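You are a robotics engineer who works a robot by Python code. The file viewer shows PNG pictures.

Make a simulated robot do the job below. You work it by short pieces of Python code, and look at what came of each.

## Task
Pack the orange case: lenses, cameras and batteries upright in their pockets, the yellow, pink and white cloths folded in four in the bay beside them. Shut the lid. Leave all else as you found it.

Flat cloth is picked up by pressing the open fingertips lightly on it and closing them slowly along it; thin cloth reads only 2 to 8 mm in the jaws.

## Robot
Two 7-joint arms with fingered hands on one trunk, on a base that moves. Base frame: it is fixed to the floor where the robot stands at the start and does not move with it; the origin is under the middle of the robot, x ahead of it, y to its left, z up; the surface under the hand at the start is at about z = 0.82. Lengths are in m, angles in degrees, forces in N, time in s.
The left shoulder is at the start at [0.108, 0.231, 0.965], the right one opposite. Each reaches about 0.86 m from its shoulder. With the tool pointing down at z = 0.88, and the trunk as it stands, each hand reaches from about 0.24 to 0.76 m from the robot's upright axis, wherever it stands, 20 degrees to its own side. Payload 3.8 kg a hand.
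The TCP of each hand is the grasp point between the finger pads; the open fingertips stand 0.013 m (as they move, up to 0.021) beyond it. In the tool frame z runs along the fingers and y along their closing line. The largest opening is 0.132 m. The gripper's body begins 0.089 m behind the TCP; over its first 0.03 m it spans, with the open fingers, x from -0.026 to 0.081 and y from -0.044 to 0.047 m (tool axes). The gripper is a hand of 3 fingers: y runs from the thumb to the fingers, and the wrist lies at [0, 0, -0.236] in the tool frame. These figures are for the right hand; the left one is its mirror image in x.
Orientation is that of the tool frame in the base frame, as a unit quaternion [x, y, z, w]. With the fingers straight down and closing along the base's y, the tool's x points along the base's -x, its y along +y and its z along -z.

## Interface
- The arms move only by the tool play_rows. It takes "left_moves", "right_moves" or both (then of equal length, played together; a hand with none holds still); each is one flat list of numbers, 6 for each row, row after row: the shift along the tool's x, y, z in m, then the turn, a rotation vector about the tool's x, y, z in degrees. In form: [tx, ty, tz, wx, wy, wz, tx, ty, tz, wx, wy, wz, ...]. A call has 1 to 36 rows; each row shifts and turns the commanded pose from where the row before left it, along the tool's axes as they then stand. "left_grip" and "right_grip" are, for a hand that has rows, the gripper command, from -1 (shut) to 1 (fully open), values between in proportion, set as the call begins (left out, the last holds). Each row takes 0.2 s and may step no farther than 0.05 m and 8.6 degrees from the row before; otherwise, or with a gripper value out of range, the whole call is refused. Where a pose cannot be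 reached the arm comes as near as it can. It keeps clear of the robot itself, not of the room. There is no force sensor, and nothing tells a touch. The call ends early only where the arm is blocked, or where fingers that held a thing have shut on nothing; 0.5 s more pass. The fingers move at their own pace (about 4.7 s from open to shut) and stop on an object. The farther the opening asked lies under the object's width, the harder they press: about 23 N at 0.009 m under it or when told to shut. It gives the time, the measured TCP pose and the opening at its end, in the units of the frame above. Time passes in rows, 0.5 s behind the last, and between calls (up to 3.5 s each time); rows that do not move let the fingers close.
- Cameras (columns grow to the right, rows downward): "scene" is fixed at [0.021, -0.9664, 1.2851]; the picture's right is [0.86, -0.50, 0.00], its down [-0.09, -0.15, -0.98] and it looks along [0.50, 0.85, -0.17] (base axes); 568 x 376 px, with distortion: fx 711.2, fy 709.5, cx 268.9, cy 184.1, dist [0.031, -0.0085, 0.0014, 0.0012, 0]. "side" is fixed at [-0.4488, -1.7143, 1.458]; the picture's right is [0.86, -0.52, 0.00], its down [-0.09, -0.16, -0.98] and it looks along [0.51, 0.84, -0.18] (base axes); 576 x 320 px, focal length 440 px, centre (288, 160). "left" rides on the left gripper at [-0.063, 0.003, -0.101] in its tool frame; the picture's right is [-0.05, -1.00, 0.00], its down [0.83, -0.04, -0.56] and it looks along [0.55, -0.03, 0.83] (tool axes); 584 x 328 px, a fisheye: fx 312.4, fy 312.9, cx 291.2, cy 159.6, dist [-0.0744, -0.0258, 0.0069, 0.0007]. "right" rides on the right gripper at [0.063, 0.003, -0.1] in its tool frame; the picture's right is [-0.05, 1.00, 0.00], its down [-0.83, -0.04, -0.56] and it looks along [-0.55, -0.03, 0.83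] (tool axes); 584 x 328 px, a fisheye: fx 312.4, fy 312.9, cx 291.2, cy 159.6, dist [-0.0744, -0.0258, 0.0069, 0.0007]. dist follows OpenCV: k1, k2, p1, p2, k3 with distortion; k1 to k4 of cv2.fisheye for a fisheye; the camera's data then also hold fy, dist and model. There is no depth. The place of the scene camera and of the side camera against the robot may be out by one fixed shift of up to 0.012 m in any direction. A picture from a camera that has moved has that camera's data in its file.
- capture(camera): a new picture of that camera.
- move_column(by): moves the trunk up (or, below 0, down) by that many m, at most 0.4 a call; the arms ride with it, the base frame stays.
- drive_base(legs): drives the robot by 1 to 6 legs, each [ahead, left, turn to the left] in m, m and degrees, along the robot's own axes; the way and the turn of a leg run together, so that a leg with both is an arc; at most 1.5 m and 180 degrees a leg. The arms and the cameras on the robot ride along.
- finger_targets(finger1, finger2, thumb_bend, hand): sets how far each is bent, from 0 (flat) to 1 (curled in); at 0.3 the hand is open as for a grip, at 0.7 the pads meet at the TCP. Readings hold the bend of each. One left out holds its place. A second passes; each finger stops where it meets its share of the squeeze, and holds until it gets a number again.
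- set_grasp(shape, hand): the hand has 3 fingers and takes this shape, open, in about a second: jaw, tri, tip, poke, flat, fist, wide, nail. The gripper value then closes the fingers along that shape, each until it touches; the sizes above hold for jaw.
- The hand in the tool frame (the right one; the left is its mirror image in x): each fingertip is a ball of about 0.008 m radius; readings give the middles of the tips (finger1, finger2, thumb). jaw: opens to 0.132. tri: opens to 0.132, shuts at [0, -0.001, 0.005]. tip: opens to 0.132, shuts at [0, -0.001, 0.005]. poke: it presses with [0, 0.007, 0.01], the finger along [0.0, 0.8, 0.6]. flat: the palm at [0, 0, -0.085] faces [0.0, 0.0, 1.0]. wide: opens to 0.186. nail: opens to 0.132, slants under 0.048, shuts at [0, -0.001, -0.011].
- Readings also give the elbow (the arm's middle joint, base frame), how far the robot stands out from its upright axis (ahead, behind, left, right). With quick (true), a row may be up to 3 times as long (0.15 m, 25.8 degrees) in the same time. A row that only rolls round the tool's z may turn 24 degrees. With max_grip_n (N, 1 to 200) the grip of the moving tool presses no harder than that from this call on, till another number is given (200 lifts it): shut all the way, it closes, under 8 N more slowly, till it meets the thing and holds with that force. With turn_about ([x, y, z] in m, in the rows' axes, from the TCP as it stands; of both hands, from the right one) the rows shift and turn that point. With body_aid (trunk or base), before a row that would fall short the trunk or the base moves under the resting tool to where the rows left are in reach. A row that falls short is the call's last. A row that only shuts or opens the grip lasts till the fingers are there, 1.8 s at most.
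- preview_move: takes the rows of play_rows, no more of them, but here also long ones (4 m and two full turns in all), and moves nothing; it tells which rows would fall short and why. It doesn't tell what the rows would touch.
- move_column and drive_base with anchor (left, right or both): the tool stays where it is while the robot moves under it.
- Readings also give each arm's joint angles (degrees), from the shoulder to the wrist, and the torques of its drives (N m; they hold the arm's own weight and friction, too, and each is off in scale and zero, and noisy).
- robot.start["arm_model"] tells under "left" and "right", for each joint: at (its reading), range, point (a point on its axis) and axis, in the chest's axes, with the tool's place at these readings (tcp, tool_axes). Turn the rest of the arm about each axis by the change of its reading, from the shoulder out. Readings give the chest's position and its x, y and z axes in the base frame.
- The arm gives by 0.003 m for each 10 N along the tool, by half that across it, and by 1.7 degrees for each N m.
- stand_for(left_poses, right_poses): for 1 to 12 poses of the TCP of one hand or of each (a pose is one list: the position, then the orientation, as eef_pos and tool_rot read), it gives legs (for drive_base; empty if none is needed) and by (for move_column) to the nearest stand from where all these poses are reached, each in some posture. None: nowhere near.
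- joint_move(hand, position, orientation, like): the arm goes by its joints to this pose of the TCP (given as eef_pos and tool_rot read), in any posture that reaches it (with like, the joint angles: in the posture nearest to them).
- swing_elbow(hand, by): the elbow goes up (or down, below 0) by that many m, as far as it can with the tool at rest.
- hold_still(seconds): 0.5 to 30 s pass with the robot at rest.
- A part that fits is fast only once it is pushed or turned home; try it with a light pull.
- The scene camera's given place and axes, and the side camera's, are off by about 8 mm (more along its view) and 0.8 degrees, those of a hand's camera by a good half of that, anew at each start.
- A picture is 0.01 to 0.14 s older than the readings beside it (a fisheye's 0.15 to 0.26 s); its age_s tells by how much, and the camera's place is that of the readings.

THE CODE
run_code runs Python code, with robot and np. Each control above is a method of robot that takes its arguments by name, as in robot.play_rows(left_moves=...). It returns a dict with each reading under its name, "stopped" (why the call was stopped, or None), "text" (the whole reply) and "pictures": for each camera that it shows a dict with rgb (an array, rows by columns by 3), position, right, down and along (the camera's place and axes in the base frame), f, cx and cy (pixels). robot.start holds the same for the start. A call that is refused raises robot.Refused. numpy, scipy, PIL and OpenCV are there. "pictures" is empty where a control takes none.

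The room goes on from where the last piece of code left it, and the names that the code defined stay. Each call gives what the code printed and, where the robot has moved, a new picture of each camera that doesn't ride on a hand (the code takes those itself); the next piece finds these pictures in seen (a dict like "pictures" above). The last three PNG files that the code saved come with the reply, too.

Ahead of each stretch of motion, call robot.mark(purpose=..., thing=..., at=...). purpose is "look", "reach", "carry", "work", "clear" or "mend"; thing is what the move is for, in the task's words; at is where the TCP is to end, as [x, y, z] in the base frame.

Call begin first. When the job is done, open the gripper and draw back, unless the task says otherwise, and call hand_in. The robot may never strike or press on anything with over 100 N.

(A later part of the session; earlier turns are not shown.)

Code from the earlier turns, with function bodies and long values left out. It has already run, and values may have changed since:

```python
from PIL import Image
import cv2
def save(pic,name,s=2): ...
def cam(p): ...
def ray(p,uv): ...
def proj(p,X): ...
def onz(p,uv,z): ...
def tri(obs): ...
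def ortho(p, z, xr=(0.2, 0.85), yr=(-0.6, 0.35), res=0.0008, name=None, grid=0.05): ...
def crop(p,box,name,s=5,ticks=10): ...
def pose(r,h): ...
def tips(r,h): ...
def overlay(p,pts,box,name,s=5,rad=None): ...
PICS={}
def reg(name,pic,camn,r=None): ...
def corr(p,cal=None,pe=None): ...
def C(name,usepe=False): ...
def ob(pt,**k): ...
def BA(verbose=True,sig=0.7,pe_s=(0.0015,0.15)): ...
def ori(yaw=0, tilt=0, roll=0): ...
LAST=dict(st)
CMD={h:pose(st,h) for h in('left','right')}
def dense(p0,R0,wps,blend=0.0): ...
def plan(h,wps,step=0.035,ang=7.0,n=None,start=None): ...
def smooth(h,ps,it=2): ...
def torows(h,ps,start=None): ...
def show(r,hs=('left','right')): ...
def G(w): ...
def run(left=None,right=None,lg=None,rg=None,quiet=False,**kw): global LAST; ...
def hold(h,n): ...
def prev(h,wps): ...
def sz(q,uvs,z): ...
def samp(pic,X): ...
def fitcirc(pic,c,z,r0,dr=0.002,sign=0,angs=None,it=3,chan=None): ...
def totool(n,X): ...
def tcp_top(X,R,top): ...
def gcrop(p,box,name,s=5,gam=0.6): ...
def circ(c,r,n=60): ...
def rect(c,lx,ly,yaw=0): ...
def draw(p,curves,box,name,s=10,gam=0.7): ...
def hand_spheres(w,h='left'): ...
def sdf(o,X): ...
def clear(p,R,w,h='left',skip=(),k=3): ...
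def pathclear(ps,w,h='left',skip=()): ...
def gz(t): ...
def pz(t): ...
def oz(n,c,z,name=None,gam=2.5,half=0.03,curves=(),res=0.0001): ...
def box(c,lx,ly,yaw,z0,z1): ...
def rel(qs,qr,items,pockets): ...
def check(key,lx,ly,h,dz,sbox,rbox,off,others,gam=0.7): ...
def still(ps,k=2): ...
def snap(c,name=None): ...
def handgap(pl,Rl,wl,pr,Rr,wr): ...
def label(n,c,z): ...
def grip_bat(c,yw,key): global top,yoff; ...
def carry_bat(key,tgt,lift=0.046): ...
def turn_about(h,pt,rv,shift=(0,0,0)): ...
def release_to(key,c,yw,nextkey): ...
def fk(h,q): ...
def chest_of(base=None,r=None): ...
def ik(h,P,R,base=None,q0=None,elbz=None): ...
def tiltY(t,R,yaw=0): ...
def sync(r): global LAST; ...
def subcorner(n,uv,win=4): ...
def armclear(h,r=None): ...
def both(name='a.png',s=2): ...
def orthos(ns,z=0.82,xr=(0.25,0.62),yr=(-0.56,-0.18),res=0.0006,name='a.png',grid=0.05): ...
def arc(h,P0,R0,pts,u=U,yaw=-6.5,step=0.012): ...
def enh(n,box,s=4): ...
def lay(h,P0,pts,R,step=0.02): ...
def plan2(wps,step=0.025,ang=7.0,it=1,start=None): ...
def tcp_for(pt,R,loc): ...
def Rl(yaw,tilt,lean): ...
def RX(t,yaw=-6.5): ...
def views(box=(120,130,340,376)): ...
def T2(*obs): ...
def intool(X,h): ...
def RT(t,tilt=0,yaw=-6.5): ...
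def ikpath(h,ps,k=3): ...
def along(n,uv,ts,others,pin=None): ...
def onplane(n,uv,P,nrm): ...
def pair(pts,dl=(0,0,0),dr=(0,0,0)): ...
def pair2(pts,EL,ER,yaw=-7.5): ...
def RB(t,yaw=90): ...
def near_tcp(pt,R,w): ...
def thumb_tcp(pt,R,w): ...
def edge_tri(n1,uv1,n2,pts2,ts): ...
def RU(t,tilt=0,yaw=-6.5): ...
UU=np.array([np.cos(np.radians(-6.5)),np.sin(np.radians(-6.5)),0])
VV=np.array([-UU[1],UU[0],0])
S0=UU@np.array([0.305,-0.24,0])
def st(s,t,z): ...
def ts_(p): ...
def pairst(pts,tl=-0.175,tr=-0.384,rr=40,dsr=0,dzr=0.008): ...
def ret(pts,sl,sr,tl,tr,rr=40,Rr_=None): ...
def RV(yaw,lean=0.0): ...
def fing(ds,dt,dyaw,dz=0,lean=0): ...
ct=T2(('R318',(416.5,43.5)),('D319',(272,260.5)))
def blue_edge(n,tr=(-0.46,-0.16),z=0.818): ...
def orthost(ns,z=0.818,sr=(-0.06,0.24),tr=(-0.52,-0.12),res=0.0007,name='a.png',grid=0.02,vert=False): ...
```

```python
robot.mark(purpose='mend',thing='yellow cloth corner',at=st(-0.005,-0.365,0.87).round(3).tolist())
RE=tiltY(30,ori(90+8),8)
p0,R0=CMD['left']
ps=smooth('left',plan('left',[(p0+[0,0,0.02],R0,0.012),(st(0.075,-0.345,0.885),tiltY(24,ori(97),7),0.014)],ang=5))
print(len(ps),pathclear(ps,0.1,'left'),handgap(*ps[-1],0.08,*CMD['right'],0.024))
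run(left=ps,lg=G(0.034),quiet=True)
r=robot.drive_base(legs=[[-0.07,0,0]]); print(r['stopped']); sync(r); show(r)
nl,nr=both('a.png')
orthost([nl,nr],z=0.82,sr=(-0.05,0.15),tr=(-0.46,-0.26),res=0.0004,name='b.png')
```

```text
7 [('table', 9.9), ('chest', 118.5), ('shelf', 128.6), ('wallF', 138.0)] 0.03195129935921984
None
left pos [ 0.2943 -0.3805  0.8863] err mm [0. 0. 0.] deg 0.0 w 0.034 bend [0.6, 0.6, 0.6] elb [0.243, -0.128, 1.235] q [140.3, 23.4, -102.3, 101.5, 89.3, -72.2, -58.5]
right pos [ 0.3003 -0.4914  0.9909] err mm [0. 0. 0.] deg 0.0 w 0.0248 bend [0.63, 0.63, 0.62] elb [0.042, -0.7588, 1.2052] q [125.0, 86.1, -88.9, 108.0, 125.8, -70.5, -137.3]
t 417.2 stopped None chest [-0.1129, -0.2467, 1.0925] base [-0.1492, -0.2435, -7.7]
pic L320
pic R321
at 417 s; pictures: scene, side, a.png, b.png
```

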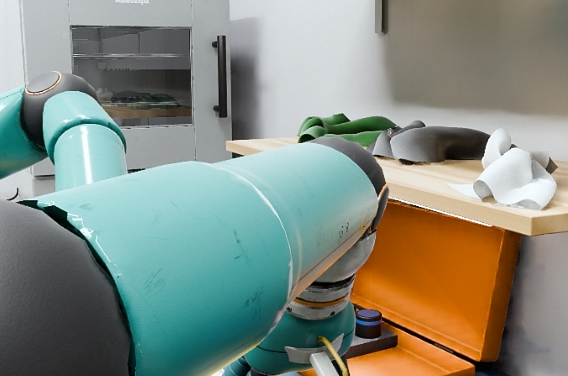

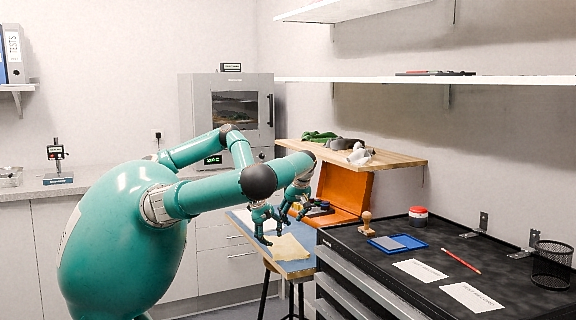

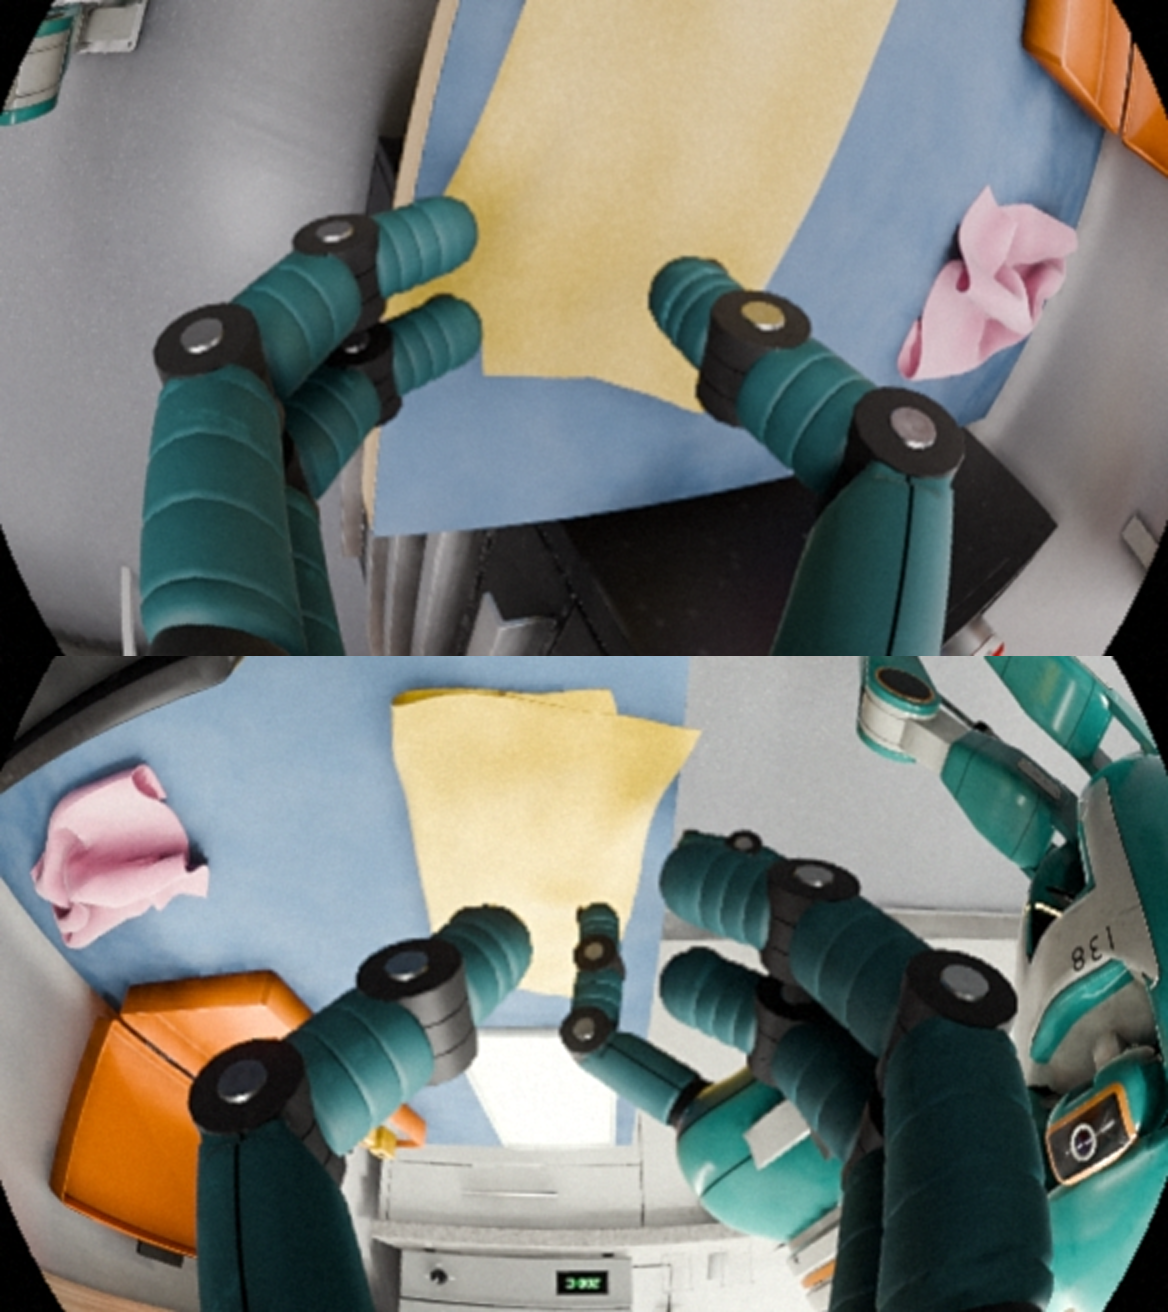

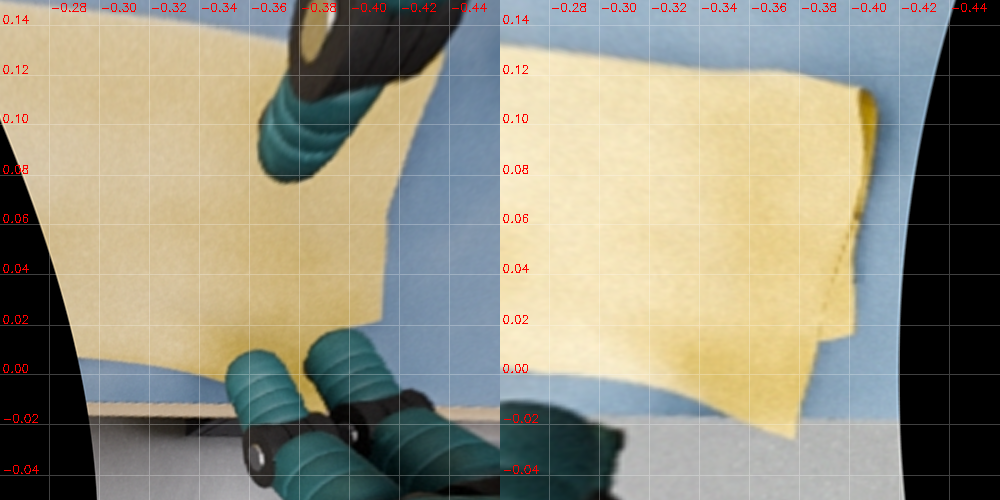

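```python
w=0.034
th=lambda s_,t,z,w=0.034,R=RE: (thumb_tcp(st(s_,t,z),R,w),R)
ps=smooth('left',plan('left',[th(0.004,-0.375,0.85)+(0.02,),th(0.004,-0.375,0.833)+(0.009,)],ang=5),1)+[th(0.004,-0.375,0.827),th(0.004,-0.375,0.8235),th(0.003,-0.375,0.8235)]
ps+=[th(0.004-0.0135*k,-0.375-0.004*k,0.8235) for k in (0.25,0.5,0.75,1)]
print(len(ps),min(handgap(*p,w,*CMD['right'],0.024) for p in ps))
print(robot.preview_move(left_moves=torows('left',ps))['text'][:200])
robot.mark(purpose='mend',thing='yellow cloth corner',at=ps[-1][0].round(3).tolist())
run(left=still(ps,2))
print([ts_(x) for x in tips(LAST,'left')])
nl,nr=both('a.png')
Image.fromarray(np.vstack([enh(nl,(180,70,400,220),5),enh(nr,(240,0,460,110),5)])).save('b.png')
```

```text
13 0.03175384883864088
every row is in reach
left fingertips at the last pose, as now bent (base frame): [[0.232, -0.407, 0.798], [0.237, -0.431, 0.798], [0.277, -0.413, 0.824]]
left pos [ 0.2554 -0.4167  0.8177] err mm [ 3.1 -0.5  3.2] deg 0.8 w 0.035 bend [0.6, 0.6, 0.59] elb [0.2201, -0.202, 1.1921] q [137.6, 7.8, -106.4, 97.5, 81.0, -73.4, -43.1]
t 420.7 stopped None chest [-0.1121, -0.2466, 1.0926] base [-0.1494, -0.2435, -7.7]
[array([-0.0505, -0.3786,  0.8009]), array([-0.043 , -0.4012,  0.8008]), array([-0.0055, -0.3783,  0.8279])]
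pic L322
pic R323
at 421 s; pictures: scene, side, a.png, b.png
```

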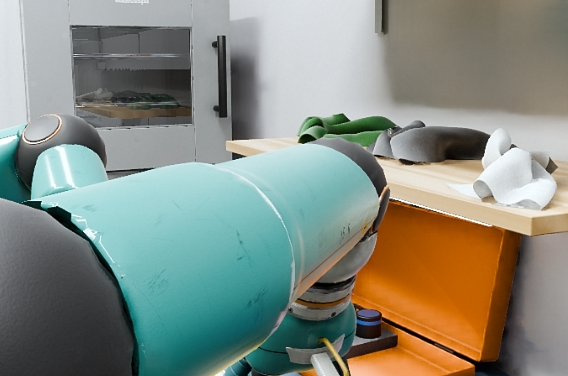

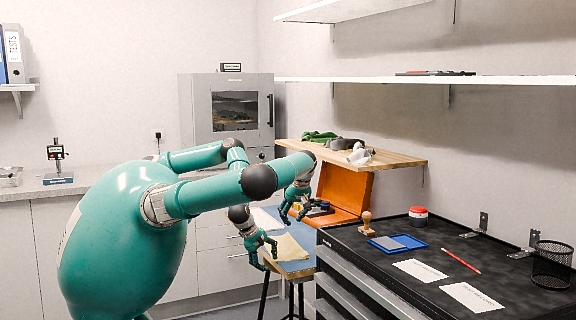

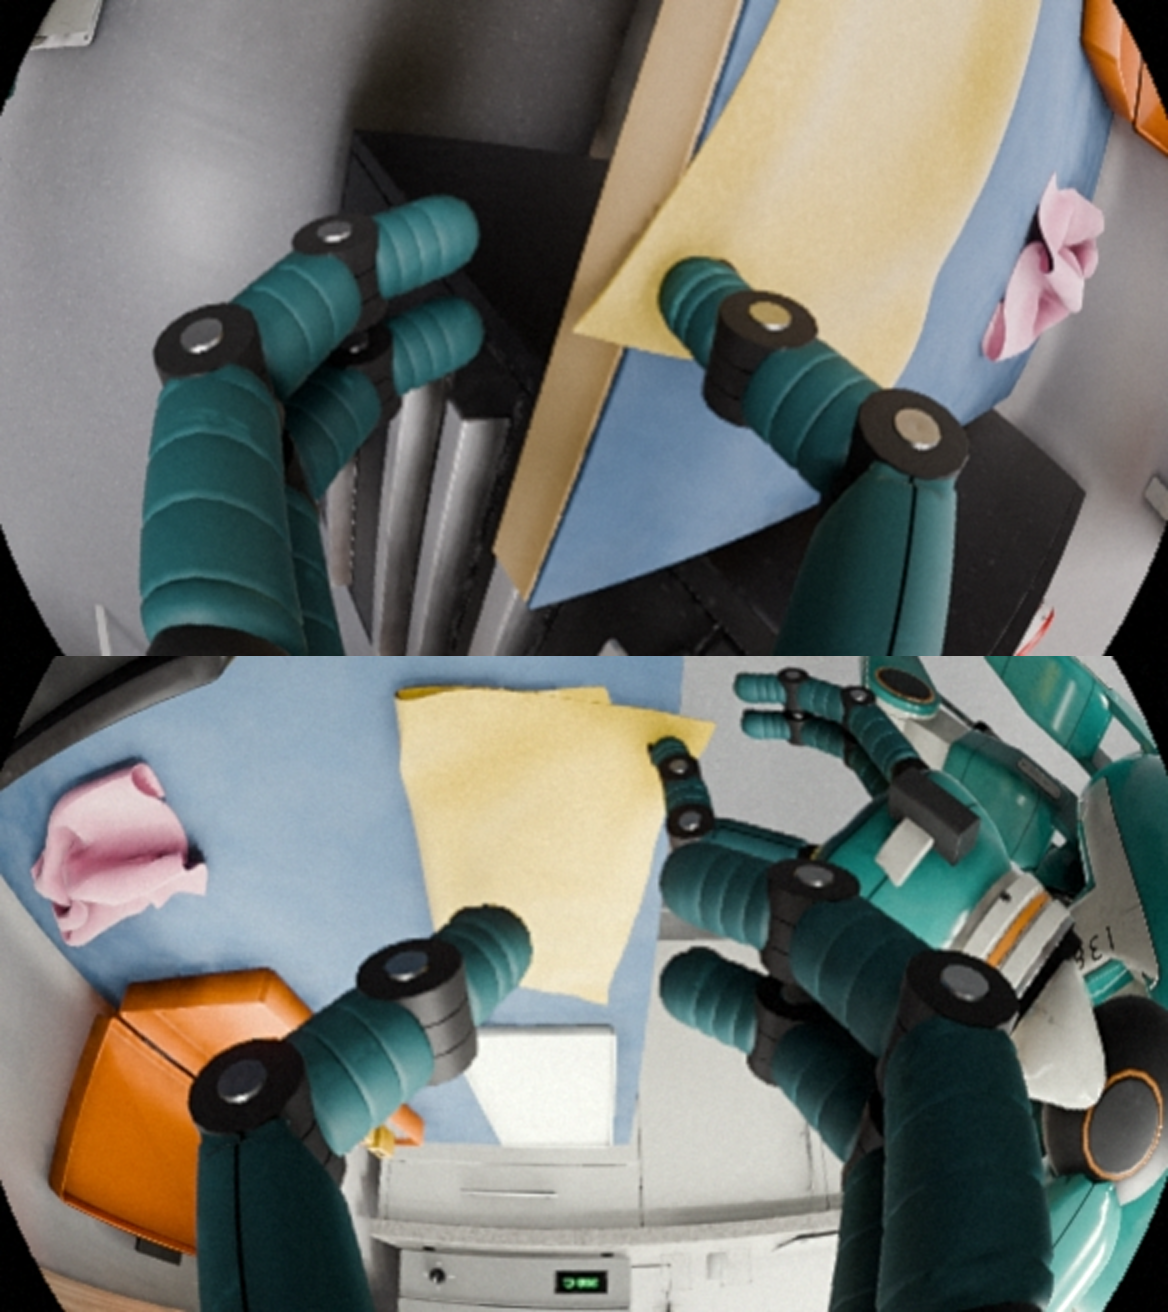

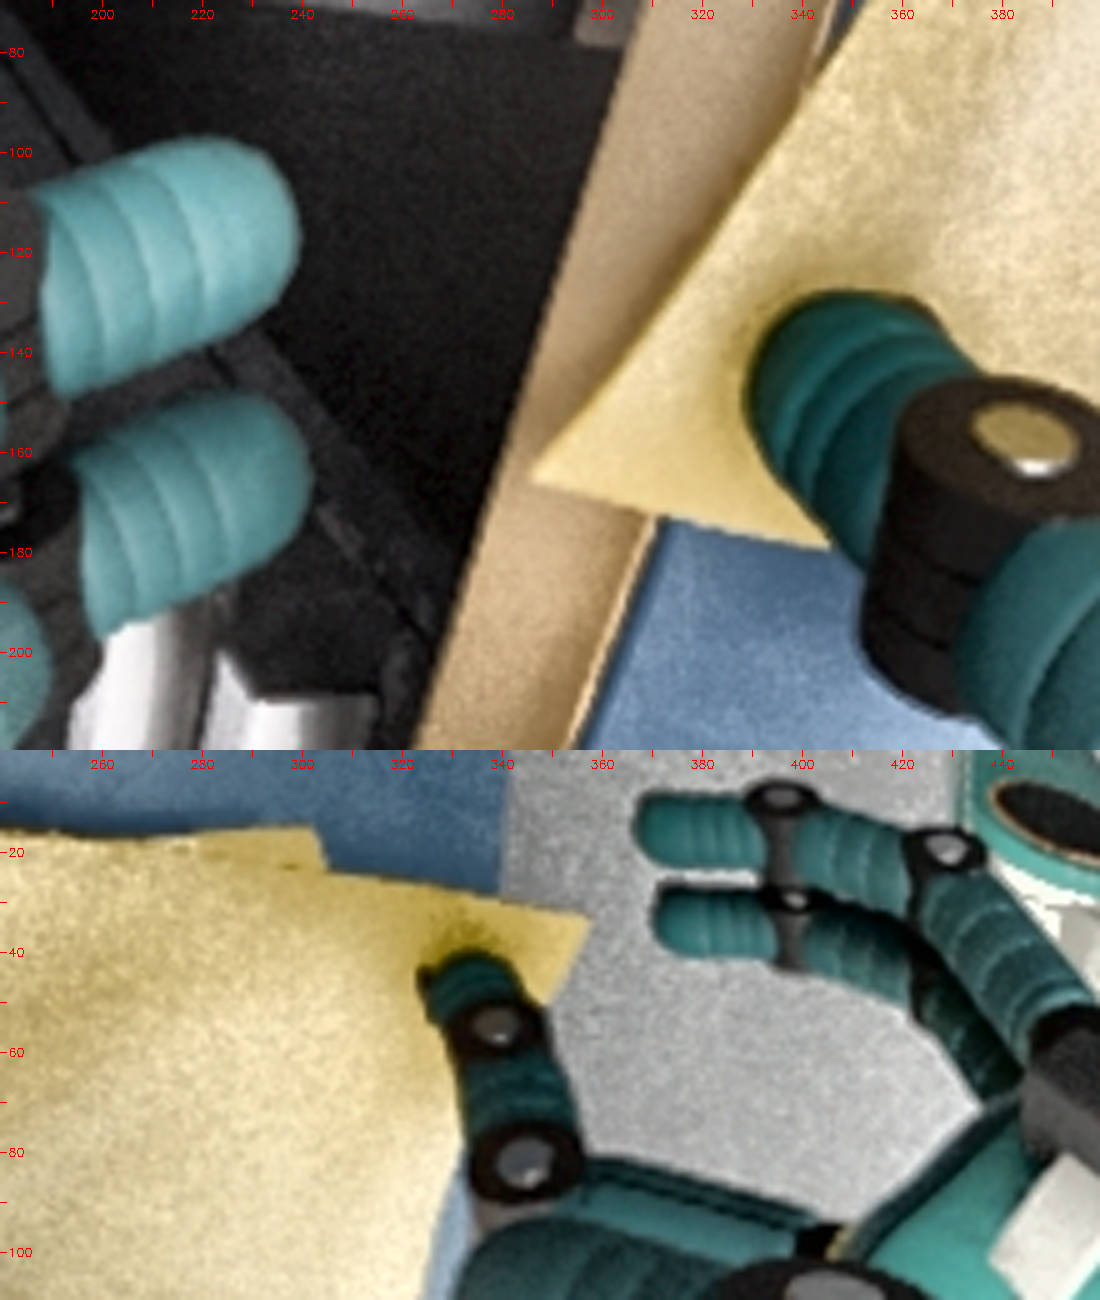

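```python
seq=[(0.026,-0.008,0.8255),(0.020,-0.008,0.8268),(0.014,-0.008,0.829),(0.008,-0.007,0.832),(0.003,-0.006,0.835),(0.0,-0.006,0.837),(0,-0.006,0.838)]
ps=[th(s_,-0.3785,z,w) for w,s_,z in seq]
run(left=still(ps,1),lg=-1)
print([ts_(x) for x in tips(LAST,'left')])
nl,nr=both('a.png')
Image.fromarray(np.vstack([enh(nl,(180,70,400,220),5),enh(nr,(240,0,460,110),5)])).save('b.png')
```

```text
left pos [ 0.2713 -0.4141  0.8379] err mm [ 0.9 -0.1  0.4] deg 0.3 w 0.006 bend [0.73, 0.73, 0.61] elb [0.226, -0.1881, 1.2029] q [138.5, 11.1, -105.2, 97.2, 82.6, -73.6, -47.3]
t 422.8 stopped None chest [-0.112, -0.2468, 1.0926] base [-0.1494, -0.2435, -7.7]
[array([-0.0146, -0.3683,  0.8326]), array([-0.0084, -0.3916,  0.8339]), array([ 0.0066, -0.3752,  0.8455])]
pic L324
pic R325
at 423 s; pictures: scene, side, a.png, b.png
```

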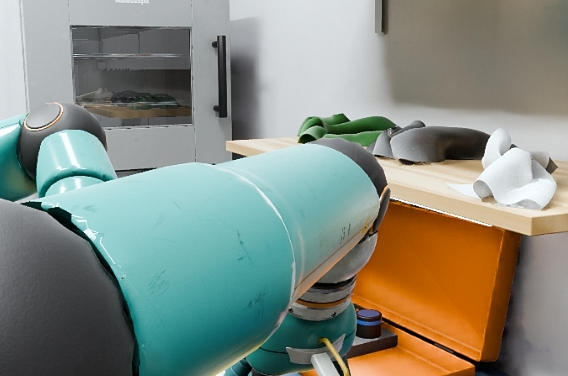

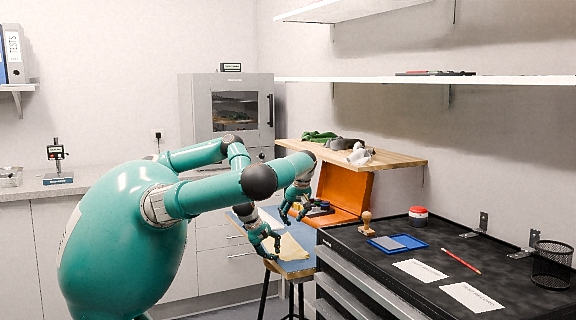

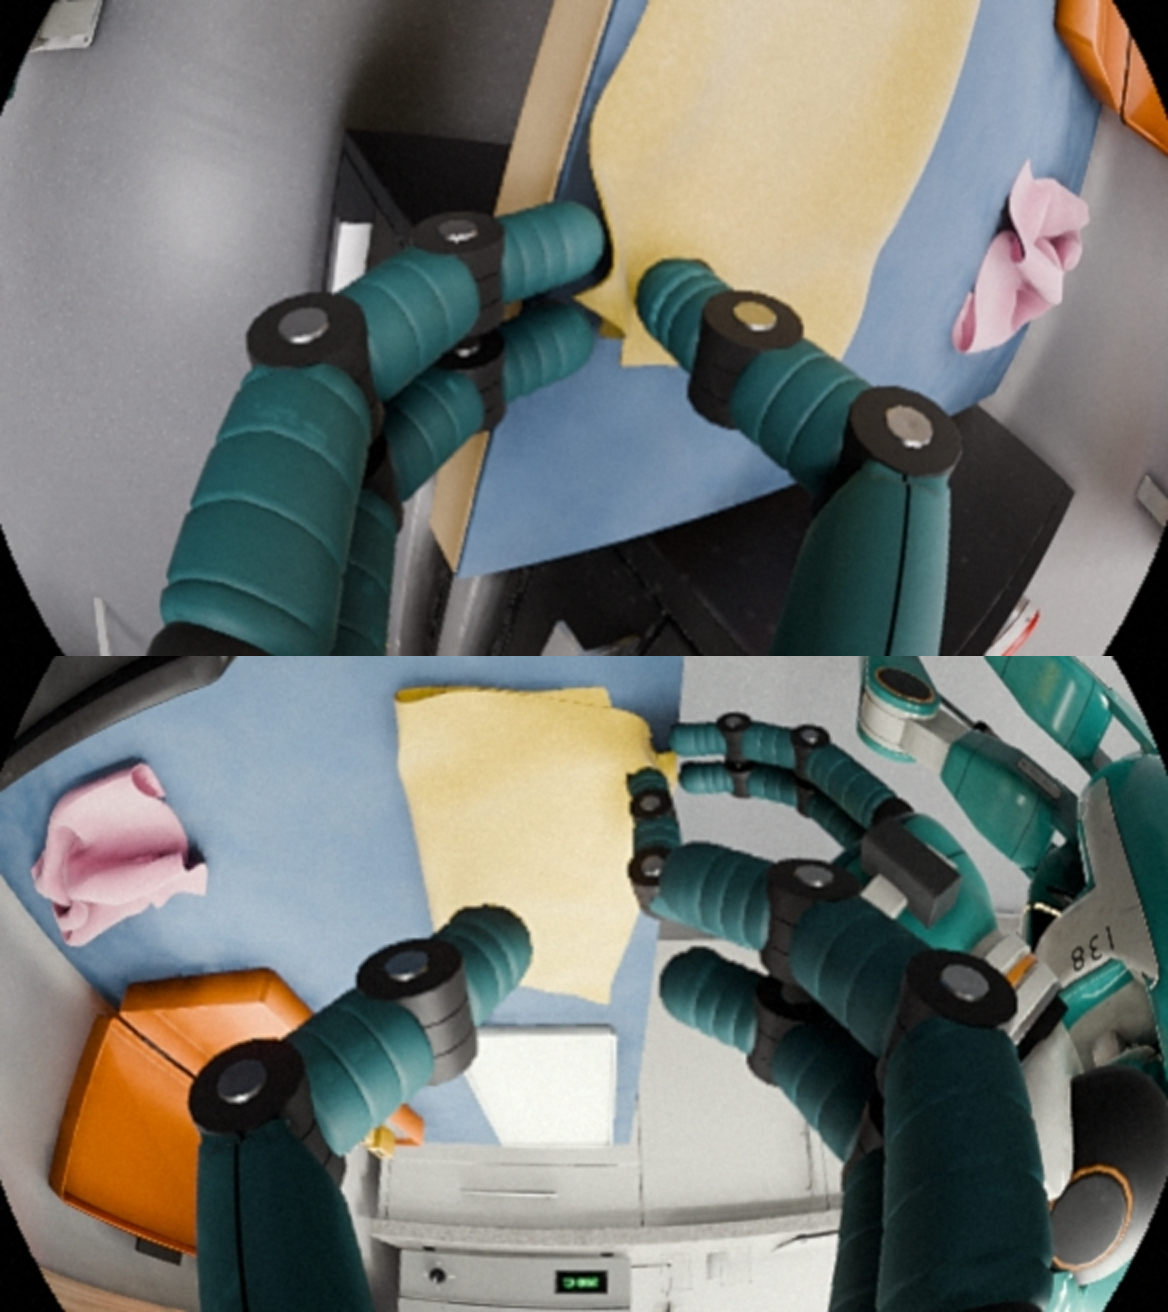

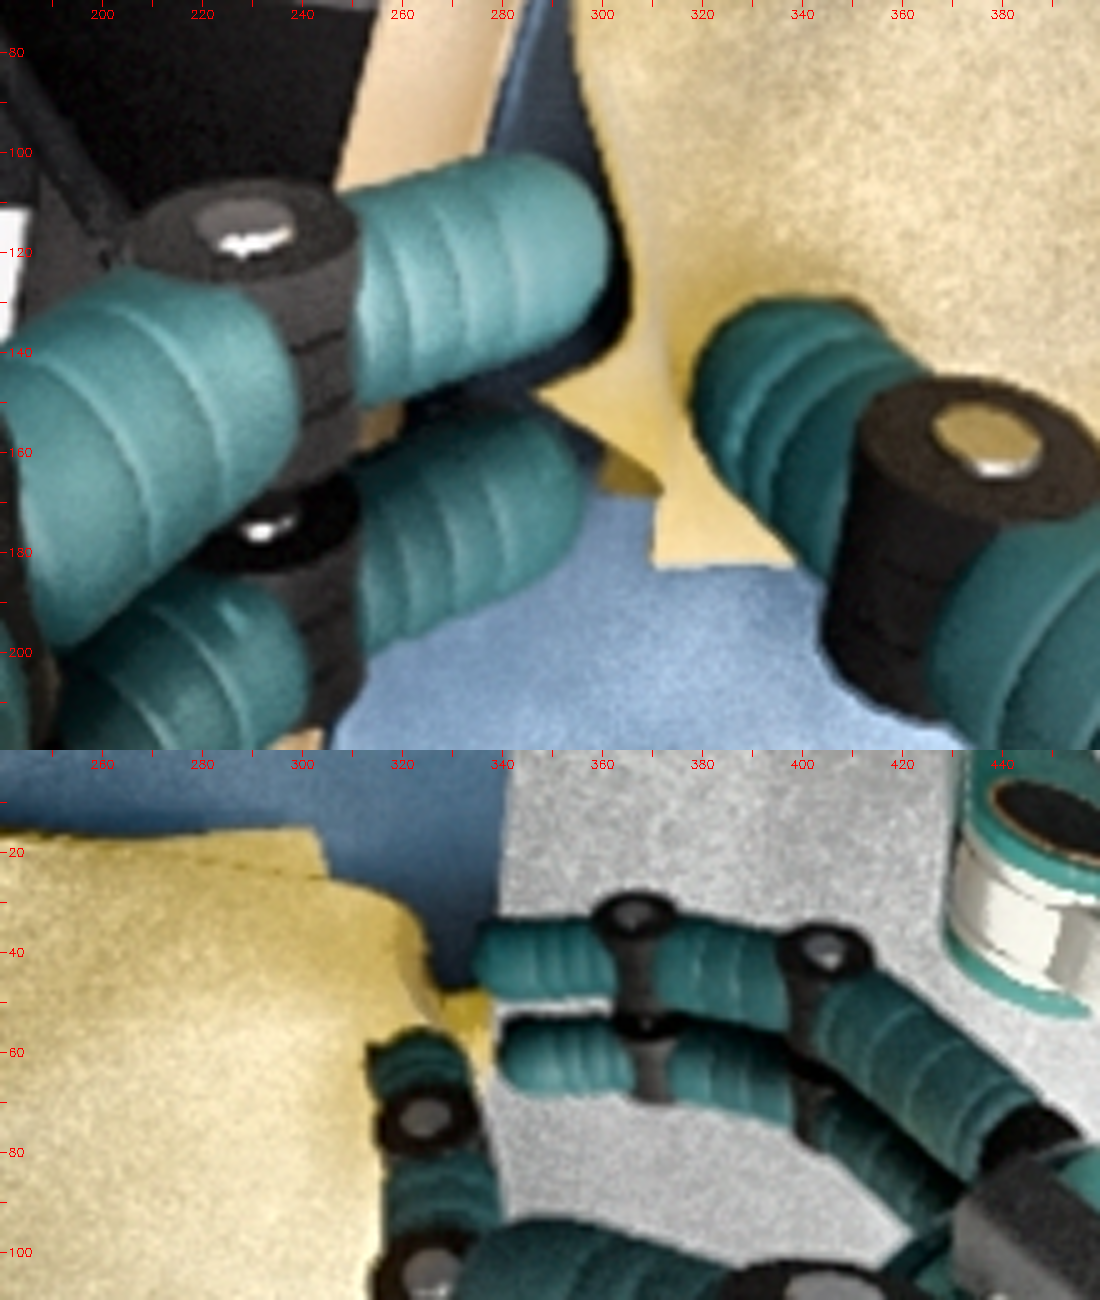

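```python
run(left=hold('left',3),lg=-1,max_grip_n=23)
print([ts_(x) for x in tips(LAST,'left')])
nl,nr=both('a.png')
Image.fromarray(np.vstack([enh(nl,(180,70,400,220),5),enh(nr,(240,0,460,110),5)])).save('b.png')
```

```text
left pos [ 0.2712 -0.414   0.8376] err mm [0.8 0.  0.1] deg 0.3 w 0.0 bend [0.74, 0.73, 0.69] elb [0.226, -0.1881, 1.2029] q [138.5, 11.1, -105.2, 97.2, 82.6, -73.6, -47.2]
t 423.9 stopped None chest [-0.112, -0.2468, 1.0926] base [-0.1494, -0.2435, -7.7]
[array([-0.0144, -0.3687,  0.8342]), array([-0.0076, -0.3912,  0.8335]), array([-0.0045, -0.3782,  0.8395])]
pic L326
pic R327
at 424 s; pictures: scene, side, a.png, b.png
```

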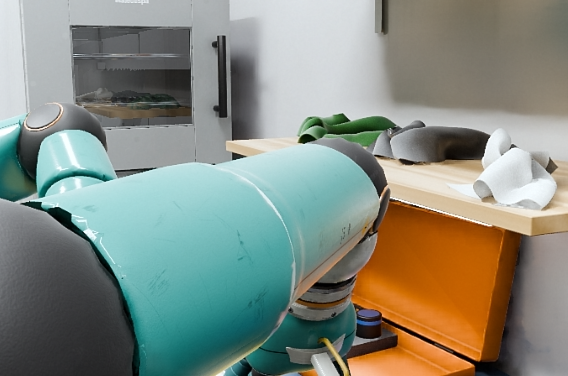

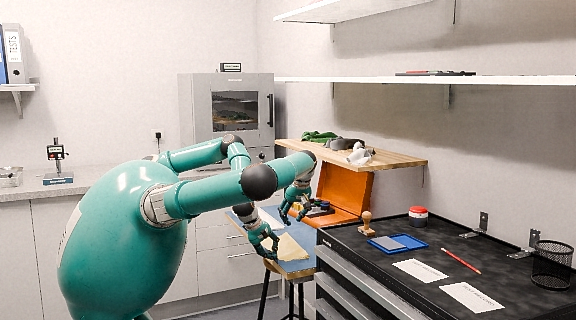

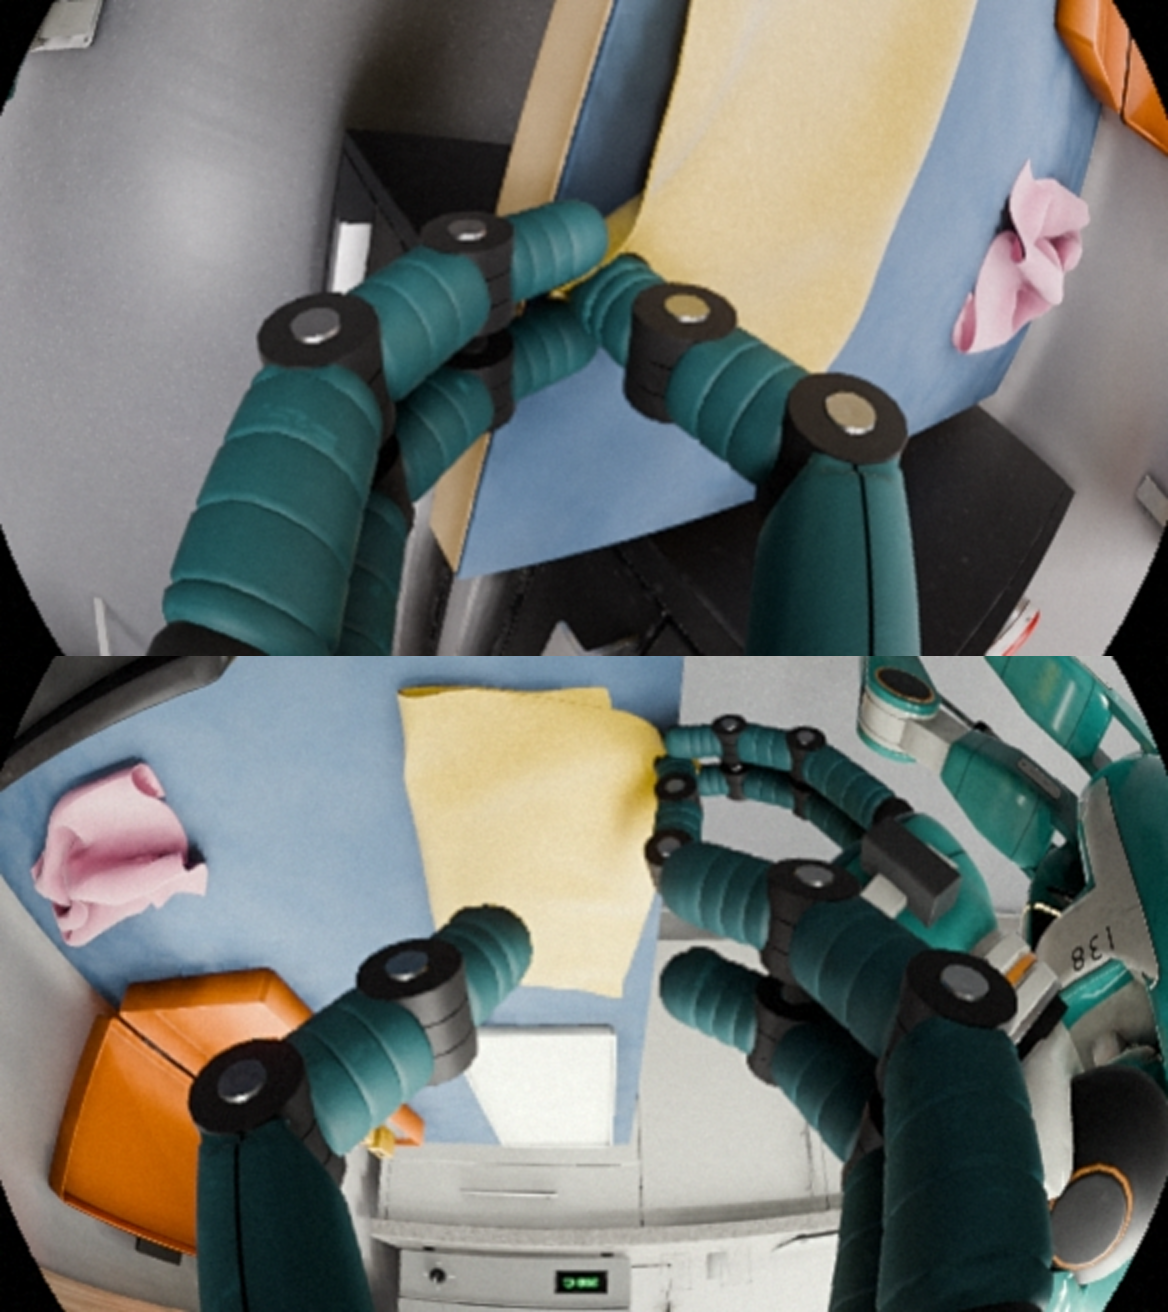

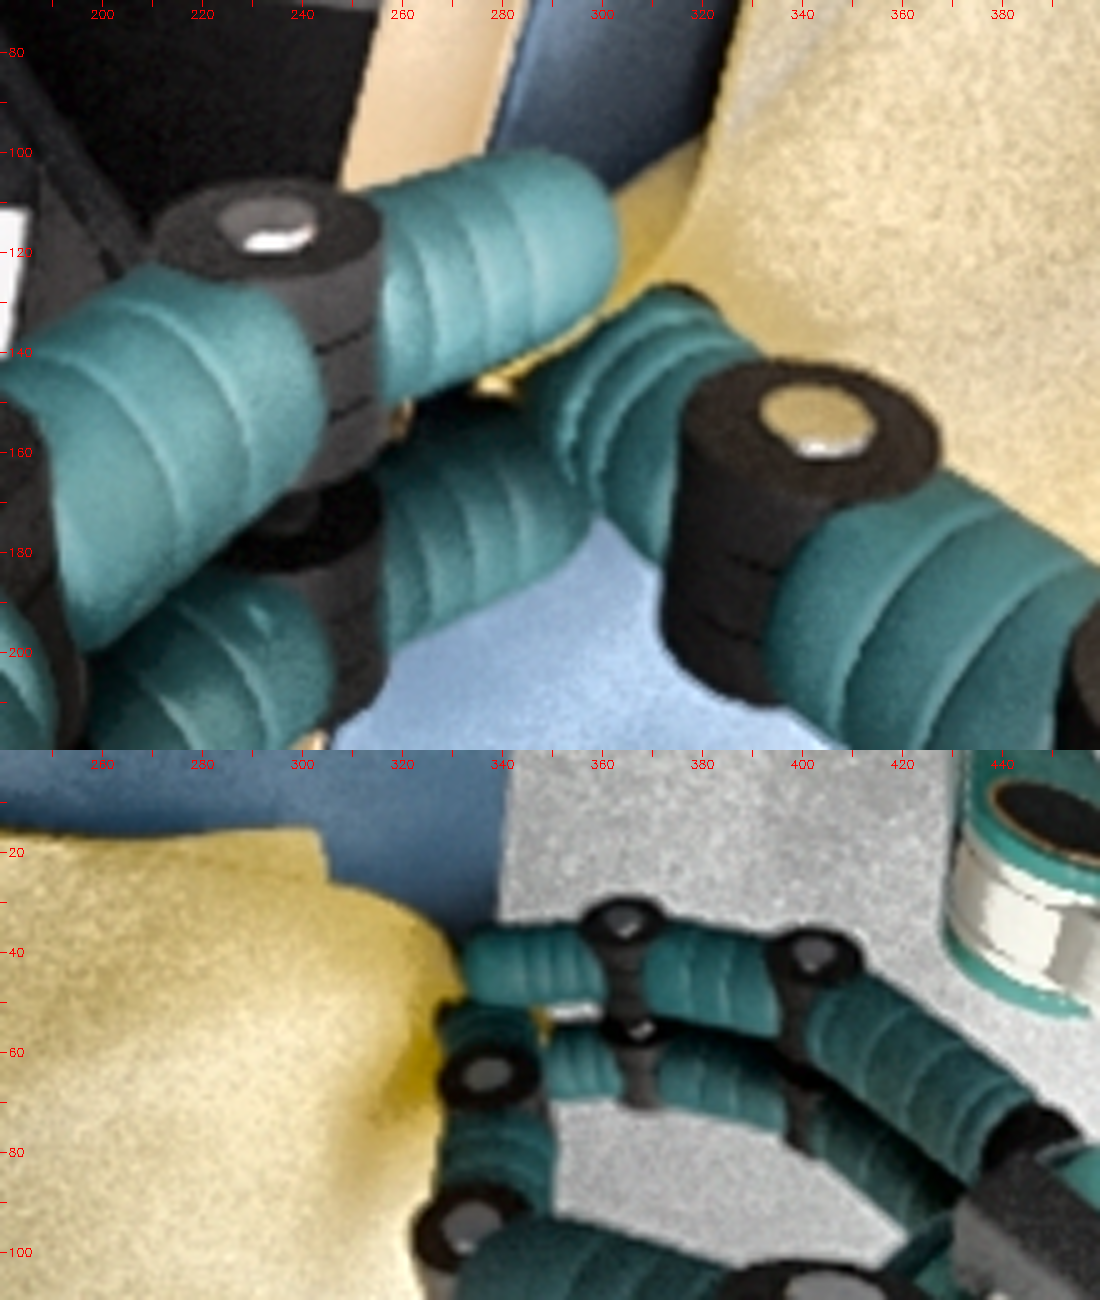

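```python
p0,R0=CMD['left']
R2=tiltY(28,ori(104),14)
ps=smooth('left',plan('left',[(p0+UU*0.012-VV*0.025+[0,0,0.014],tiltY(29,ori(101),11),0.008),(p0+UU*0.036-VV*0.037+[0,0,0.012],R2,0.008),(p0+UU*0.05-VV*0.037+[0,0,0.002],R2,0.008)]))
print(len(ps),min(handgap(*p,0,*CMD['right'],0.024) for p in ps),pathclear(ps,0,'left'))
robot.mark(purpose='mend',thing='yellow cloth corner',at=ps[-1][0].round(3).tolist())
run(left=still(ps,2))
nl,nr=both('a.png'); d=snap('side')
orthost([nr,d],z=0.822,sr=(-0.04,0.19),tr=(-0.46,-0.12),res=0.0005,name='b.png',vert=True)
```

```text
11 -0.014576927814464574 [('table', 5.3), ('chest', 86.3), ('stamp', 213.0), ('tray', 253.6)]
left pos [ 0.3051 -0.4549  0.8464] err mm [-10.8   1.5   6.9] deg 0.1 w 0.0 bend [0.74, 0.74, 0.69] elb [0.216, -0.2119, 1.1829] q [136.2, 5.6, -103.6, 78.3, 89.0, -75.8, -56.8]
t 426.6 stopped None chest [-0.1122, -0.2466, 1.0931] base [-0.1494, -0.2435, -7.7]
pic L328
pic R329
pic D330
at 427 s; pictures: scene, side, a.png, b.png
```

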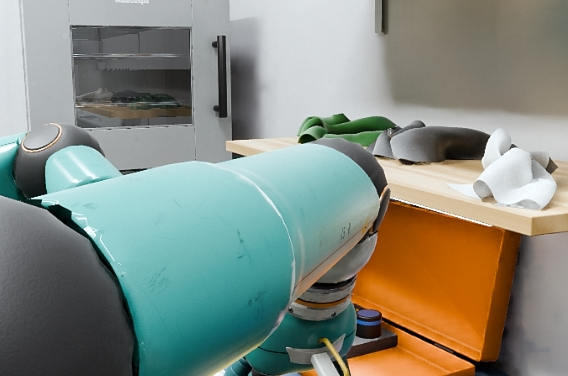

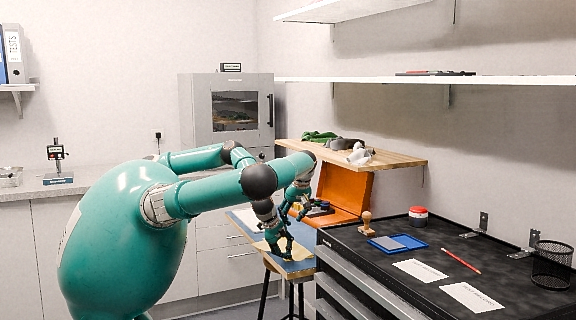

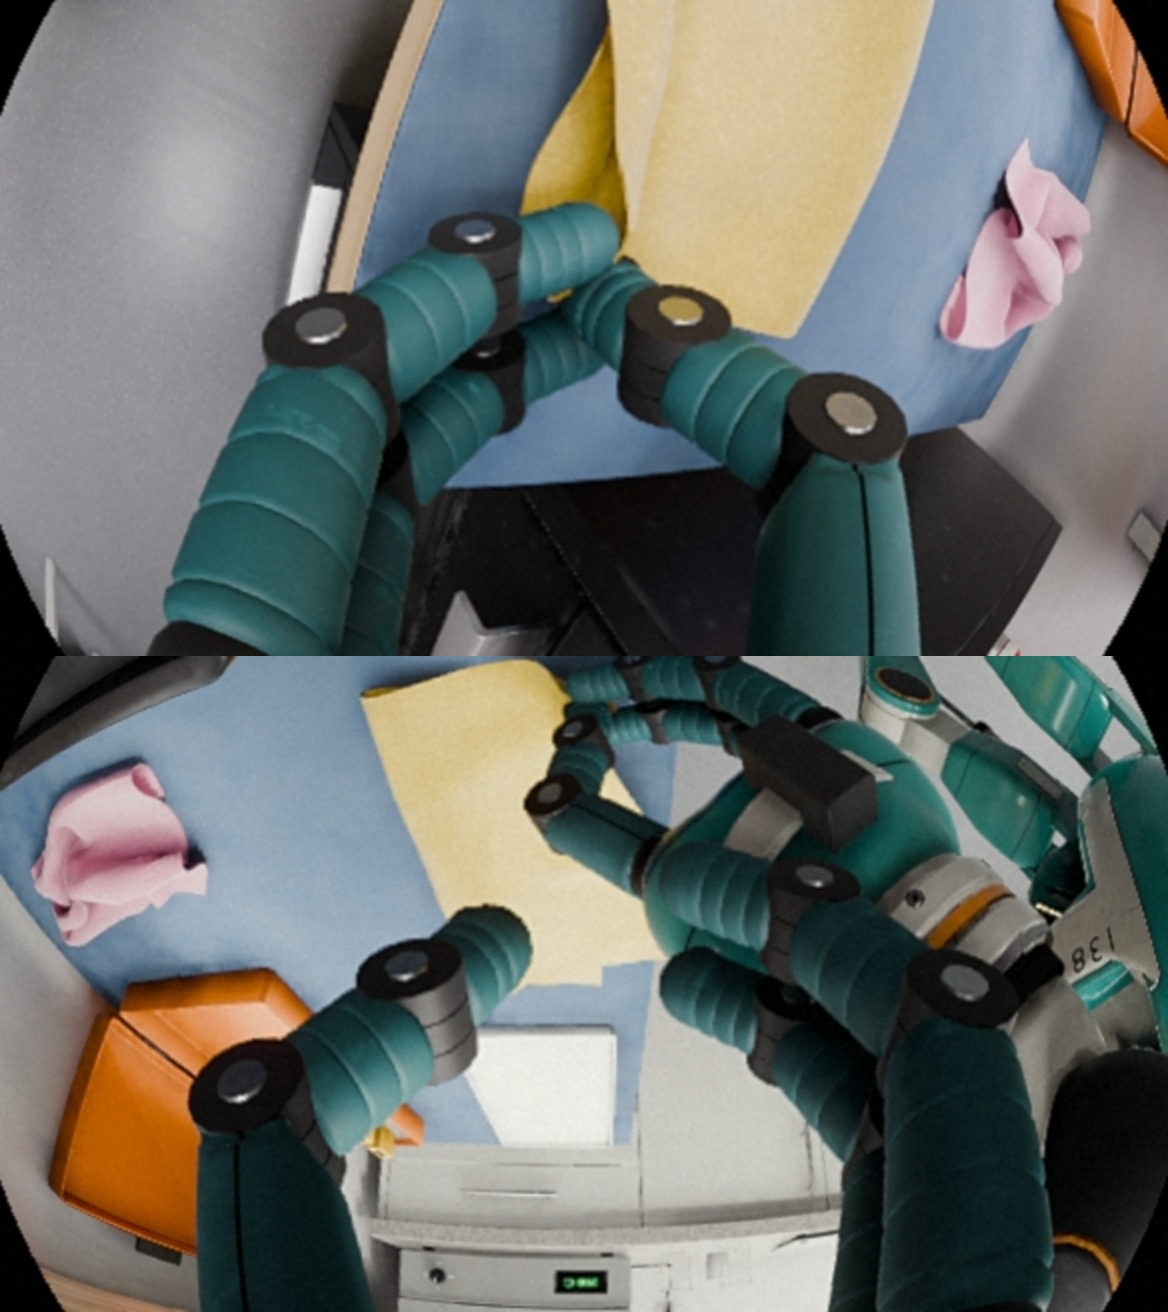

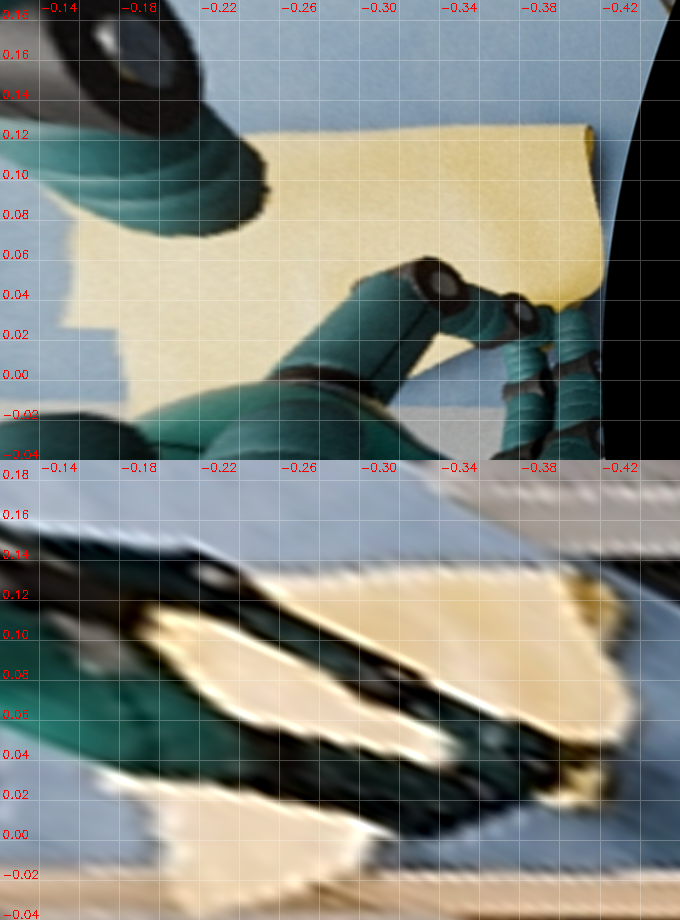

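```python
sync(LAST); p0,R0=CMD['left']; pr,Rr0=CMD['right']
R3=tiltY(26,ori(88),-2)
L,Rr=plan2([(p0+UU*0.003+VV*0.008,tiltY(27,ori(97),7),pr+[0.03,-0.015,0.02],Rr0,0.012),(p0+UU*0.010+VV*0.017+[0,0,-0.004],R3,pr+[0.06,-0.02,0.03],Rr0,0.009)],ang=3)
g=[round(handgap(*a,0,*b,0.024),3) for a,b in zip(L,Rr)]; print(g,pathclear(Rr,0.024,'right'))
if g[-1]>0.01:
    run(left=still(L,2),right=still(Rr,2))
    nl,nr=both('a.png'); d=snap('side')
    orthost([nr,d],z=0.822,sr=(-0.04,0.19),tr=(-0.46,-0.12),res=0.0005,name='b.png',vert=True)
```

```text
[0.002, 0.013, 0.023, 0.033, 0.042, 0.051, 0.059, 0.066] [('chest', 61.3), ('stamp', 97.5), ('shelf', 131.9), ('table', 159.5)]
left pos [ 0.3173 -0.4392  0.8424] err mm [ 0.3 -0.1  0. ] deg 0.3 w 0.0 bend [0.74, 0.74, 0.69] elb [0.2399, -0.1707, 1.19] q [134.7, 14.0, -103.8, 88.2, 83.3, -68.4, -68.3]
right pos [ 0.3606 -0.5108  1.0208] err mm [-0.6  0.5  0.6] deg 0.2 w 0.0248 bend [0.63, 0.63, 0.62] elb [0.079, -0.7359, 1.2061] q [124.5, 78.3, -86.1, 89.7, 127.7, -78.7, -144.6]
t 428.8 stopped None chest [-0.1123, -0.2466, 1.0931] base [-0.1494, -0.2435, -7.7]
pic L331
pic R332
pic D333
at 429 s; pictures: scene, side, a.png, b.png
```

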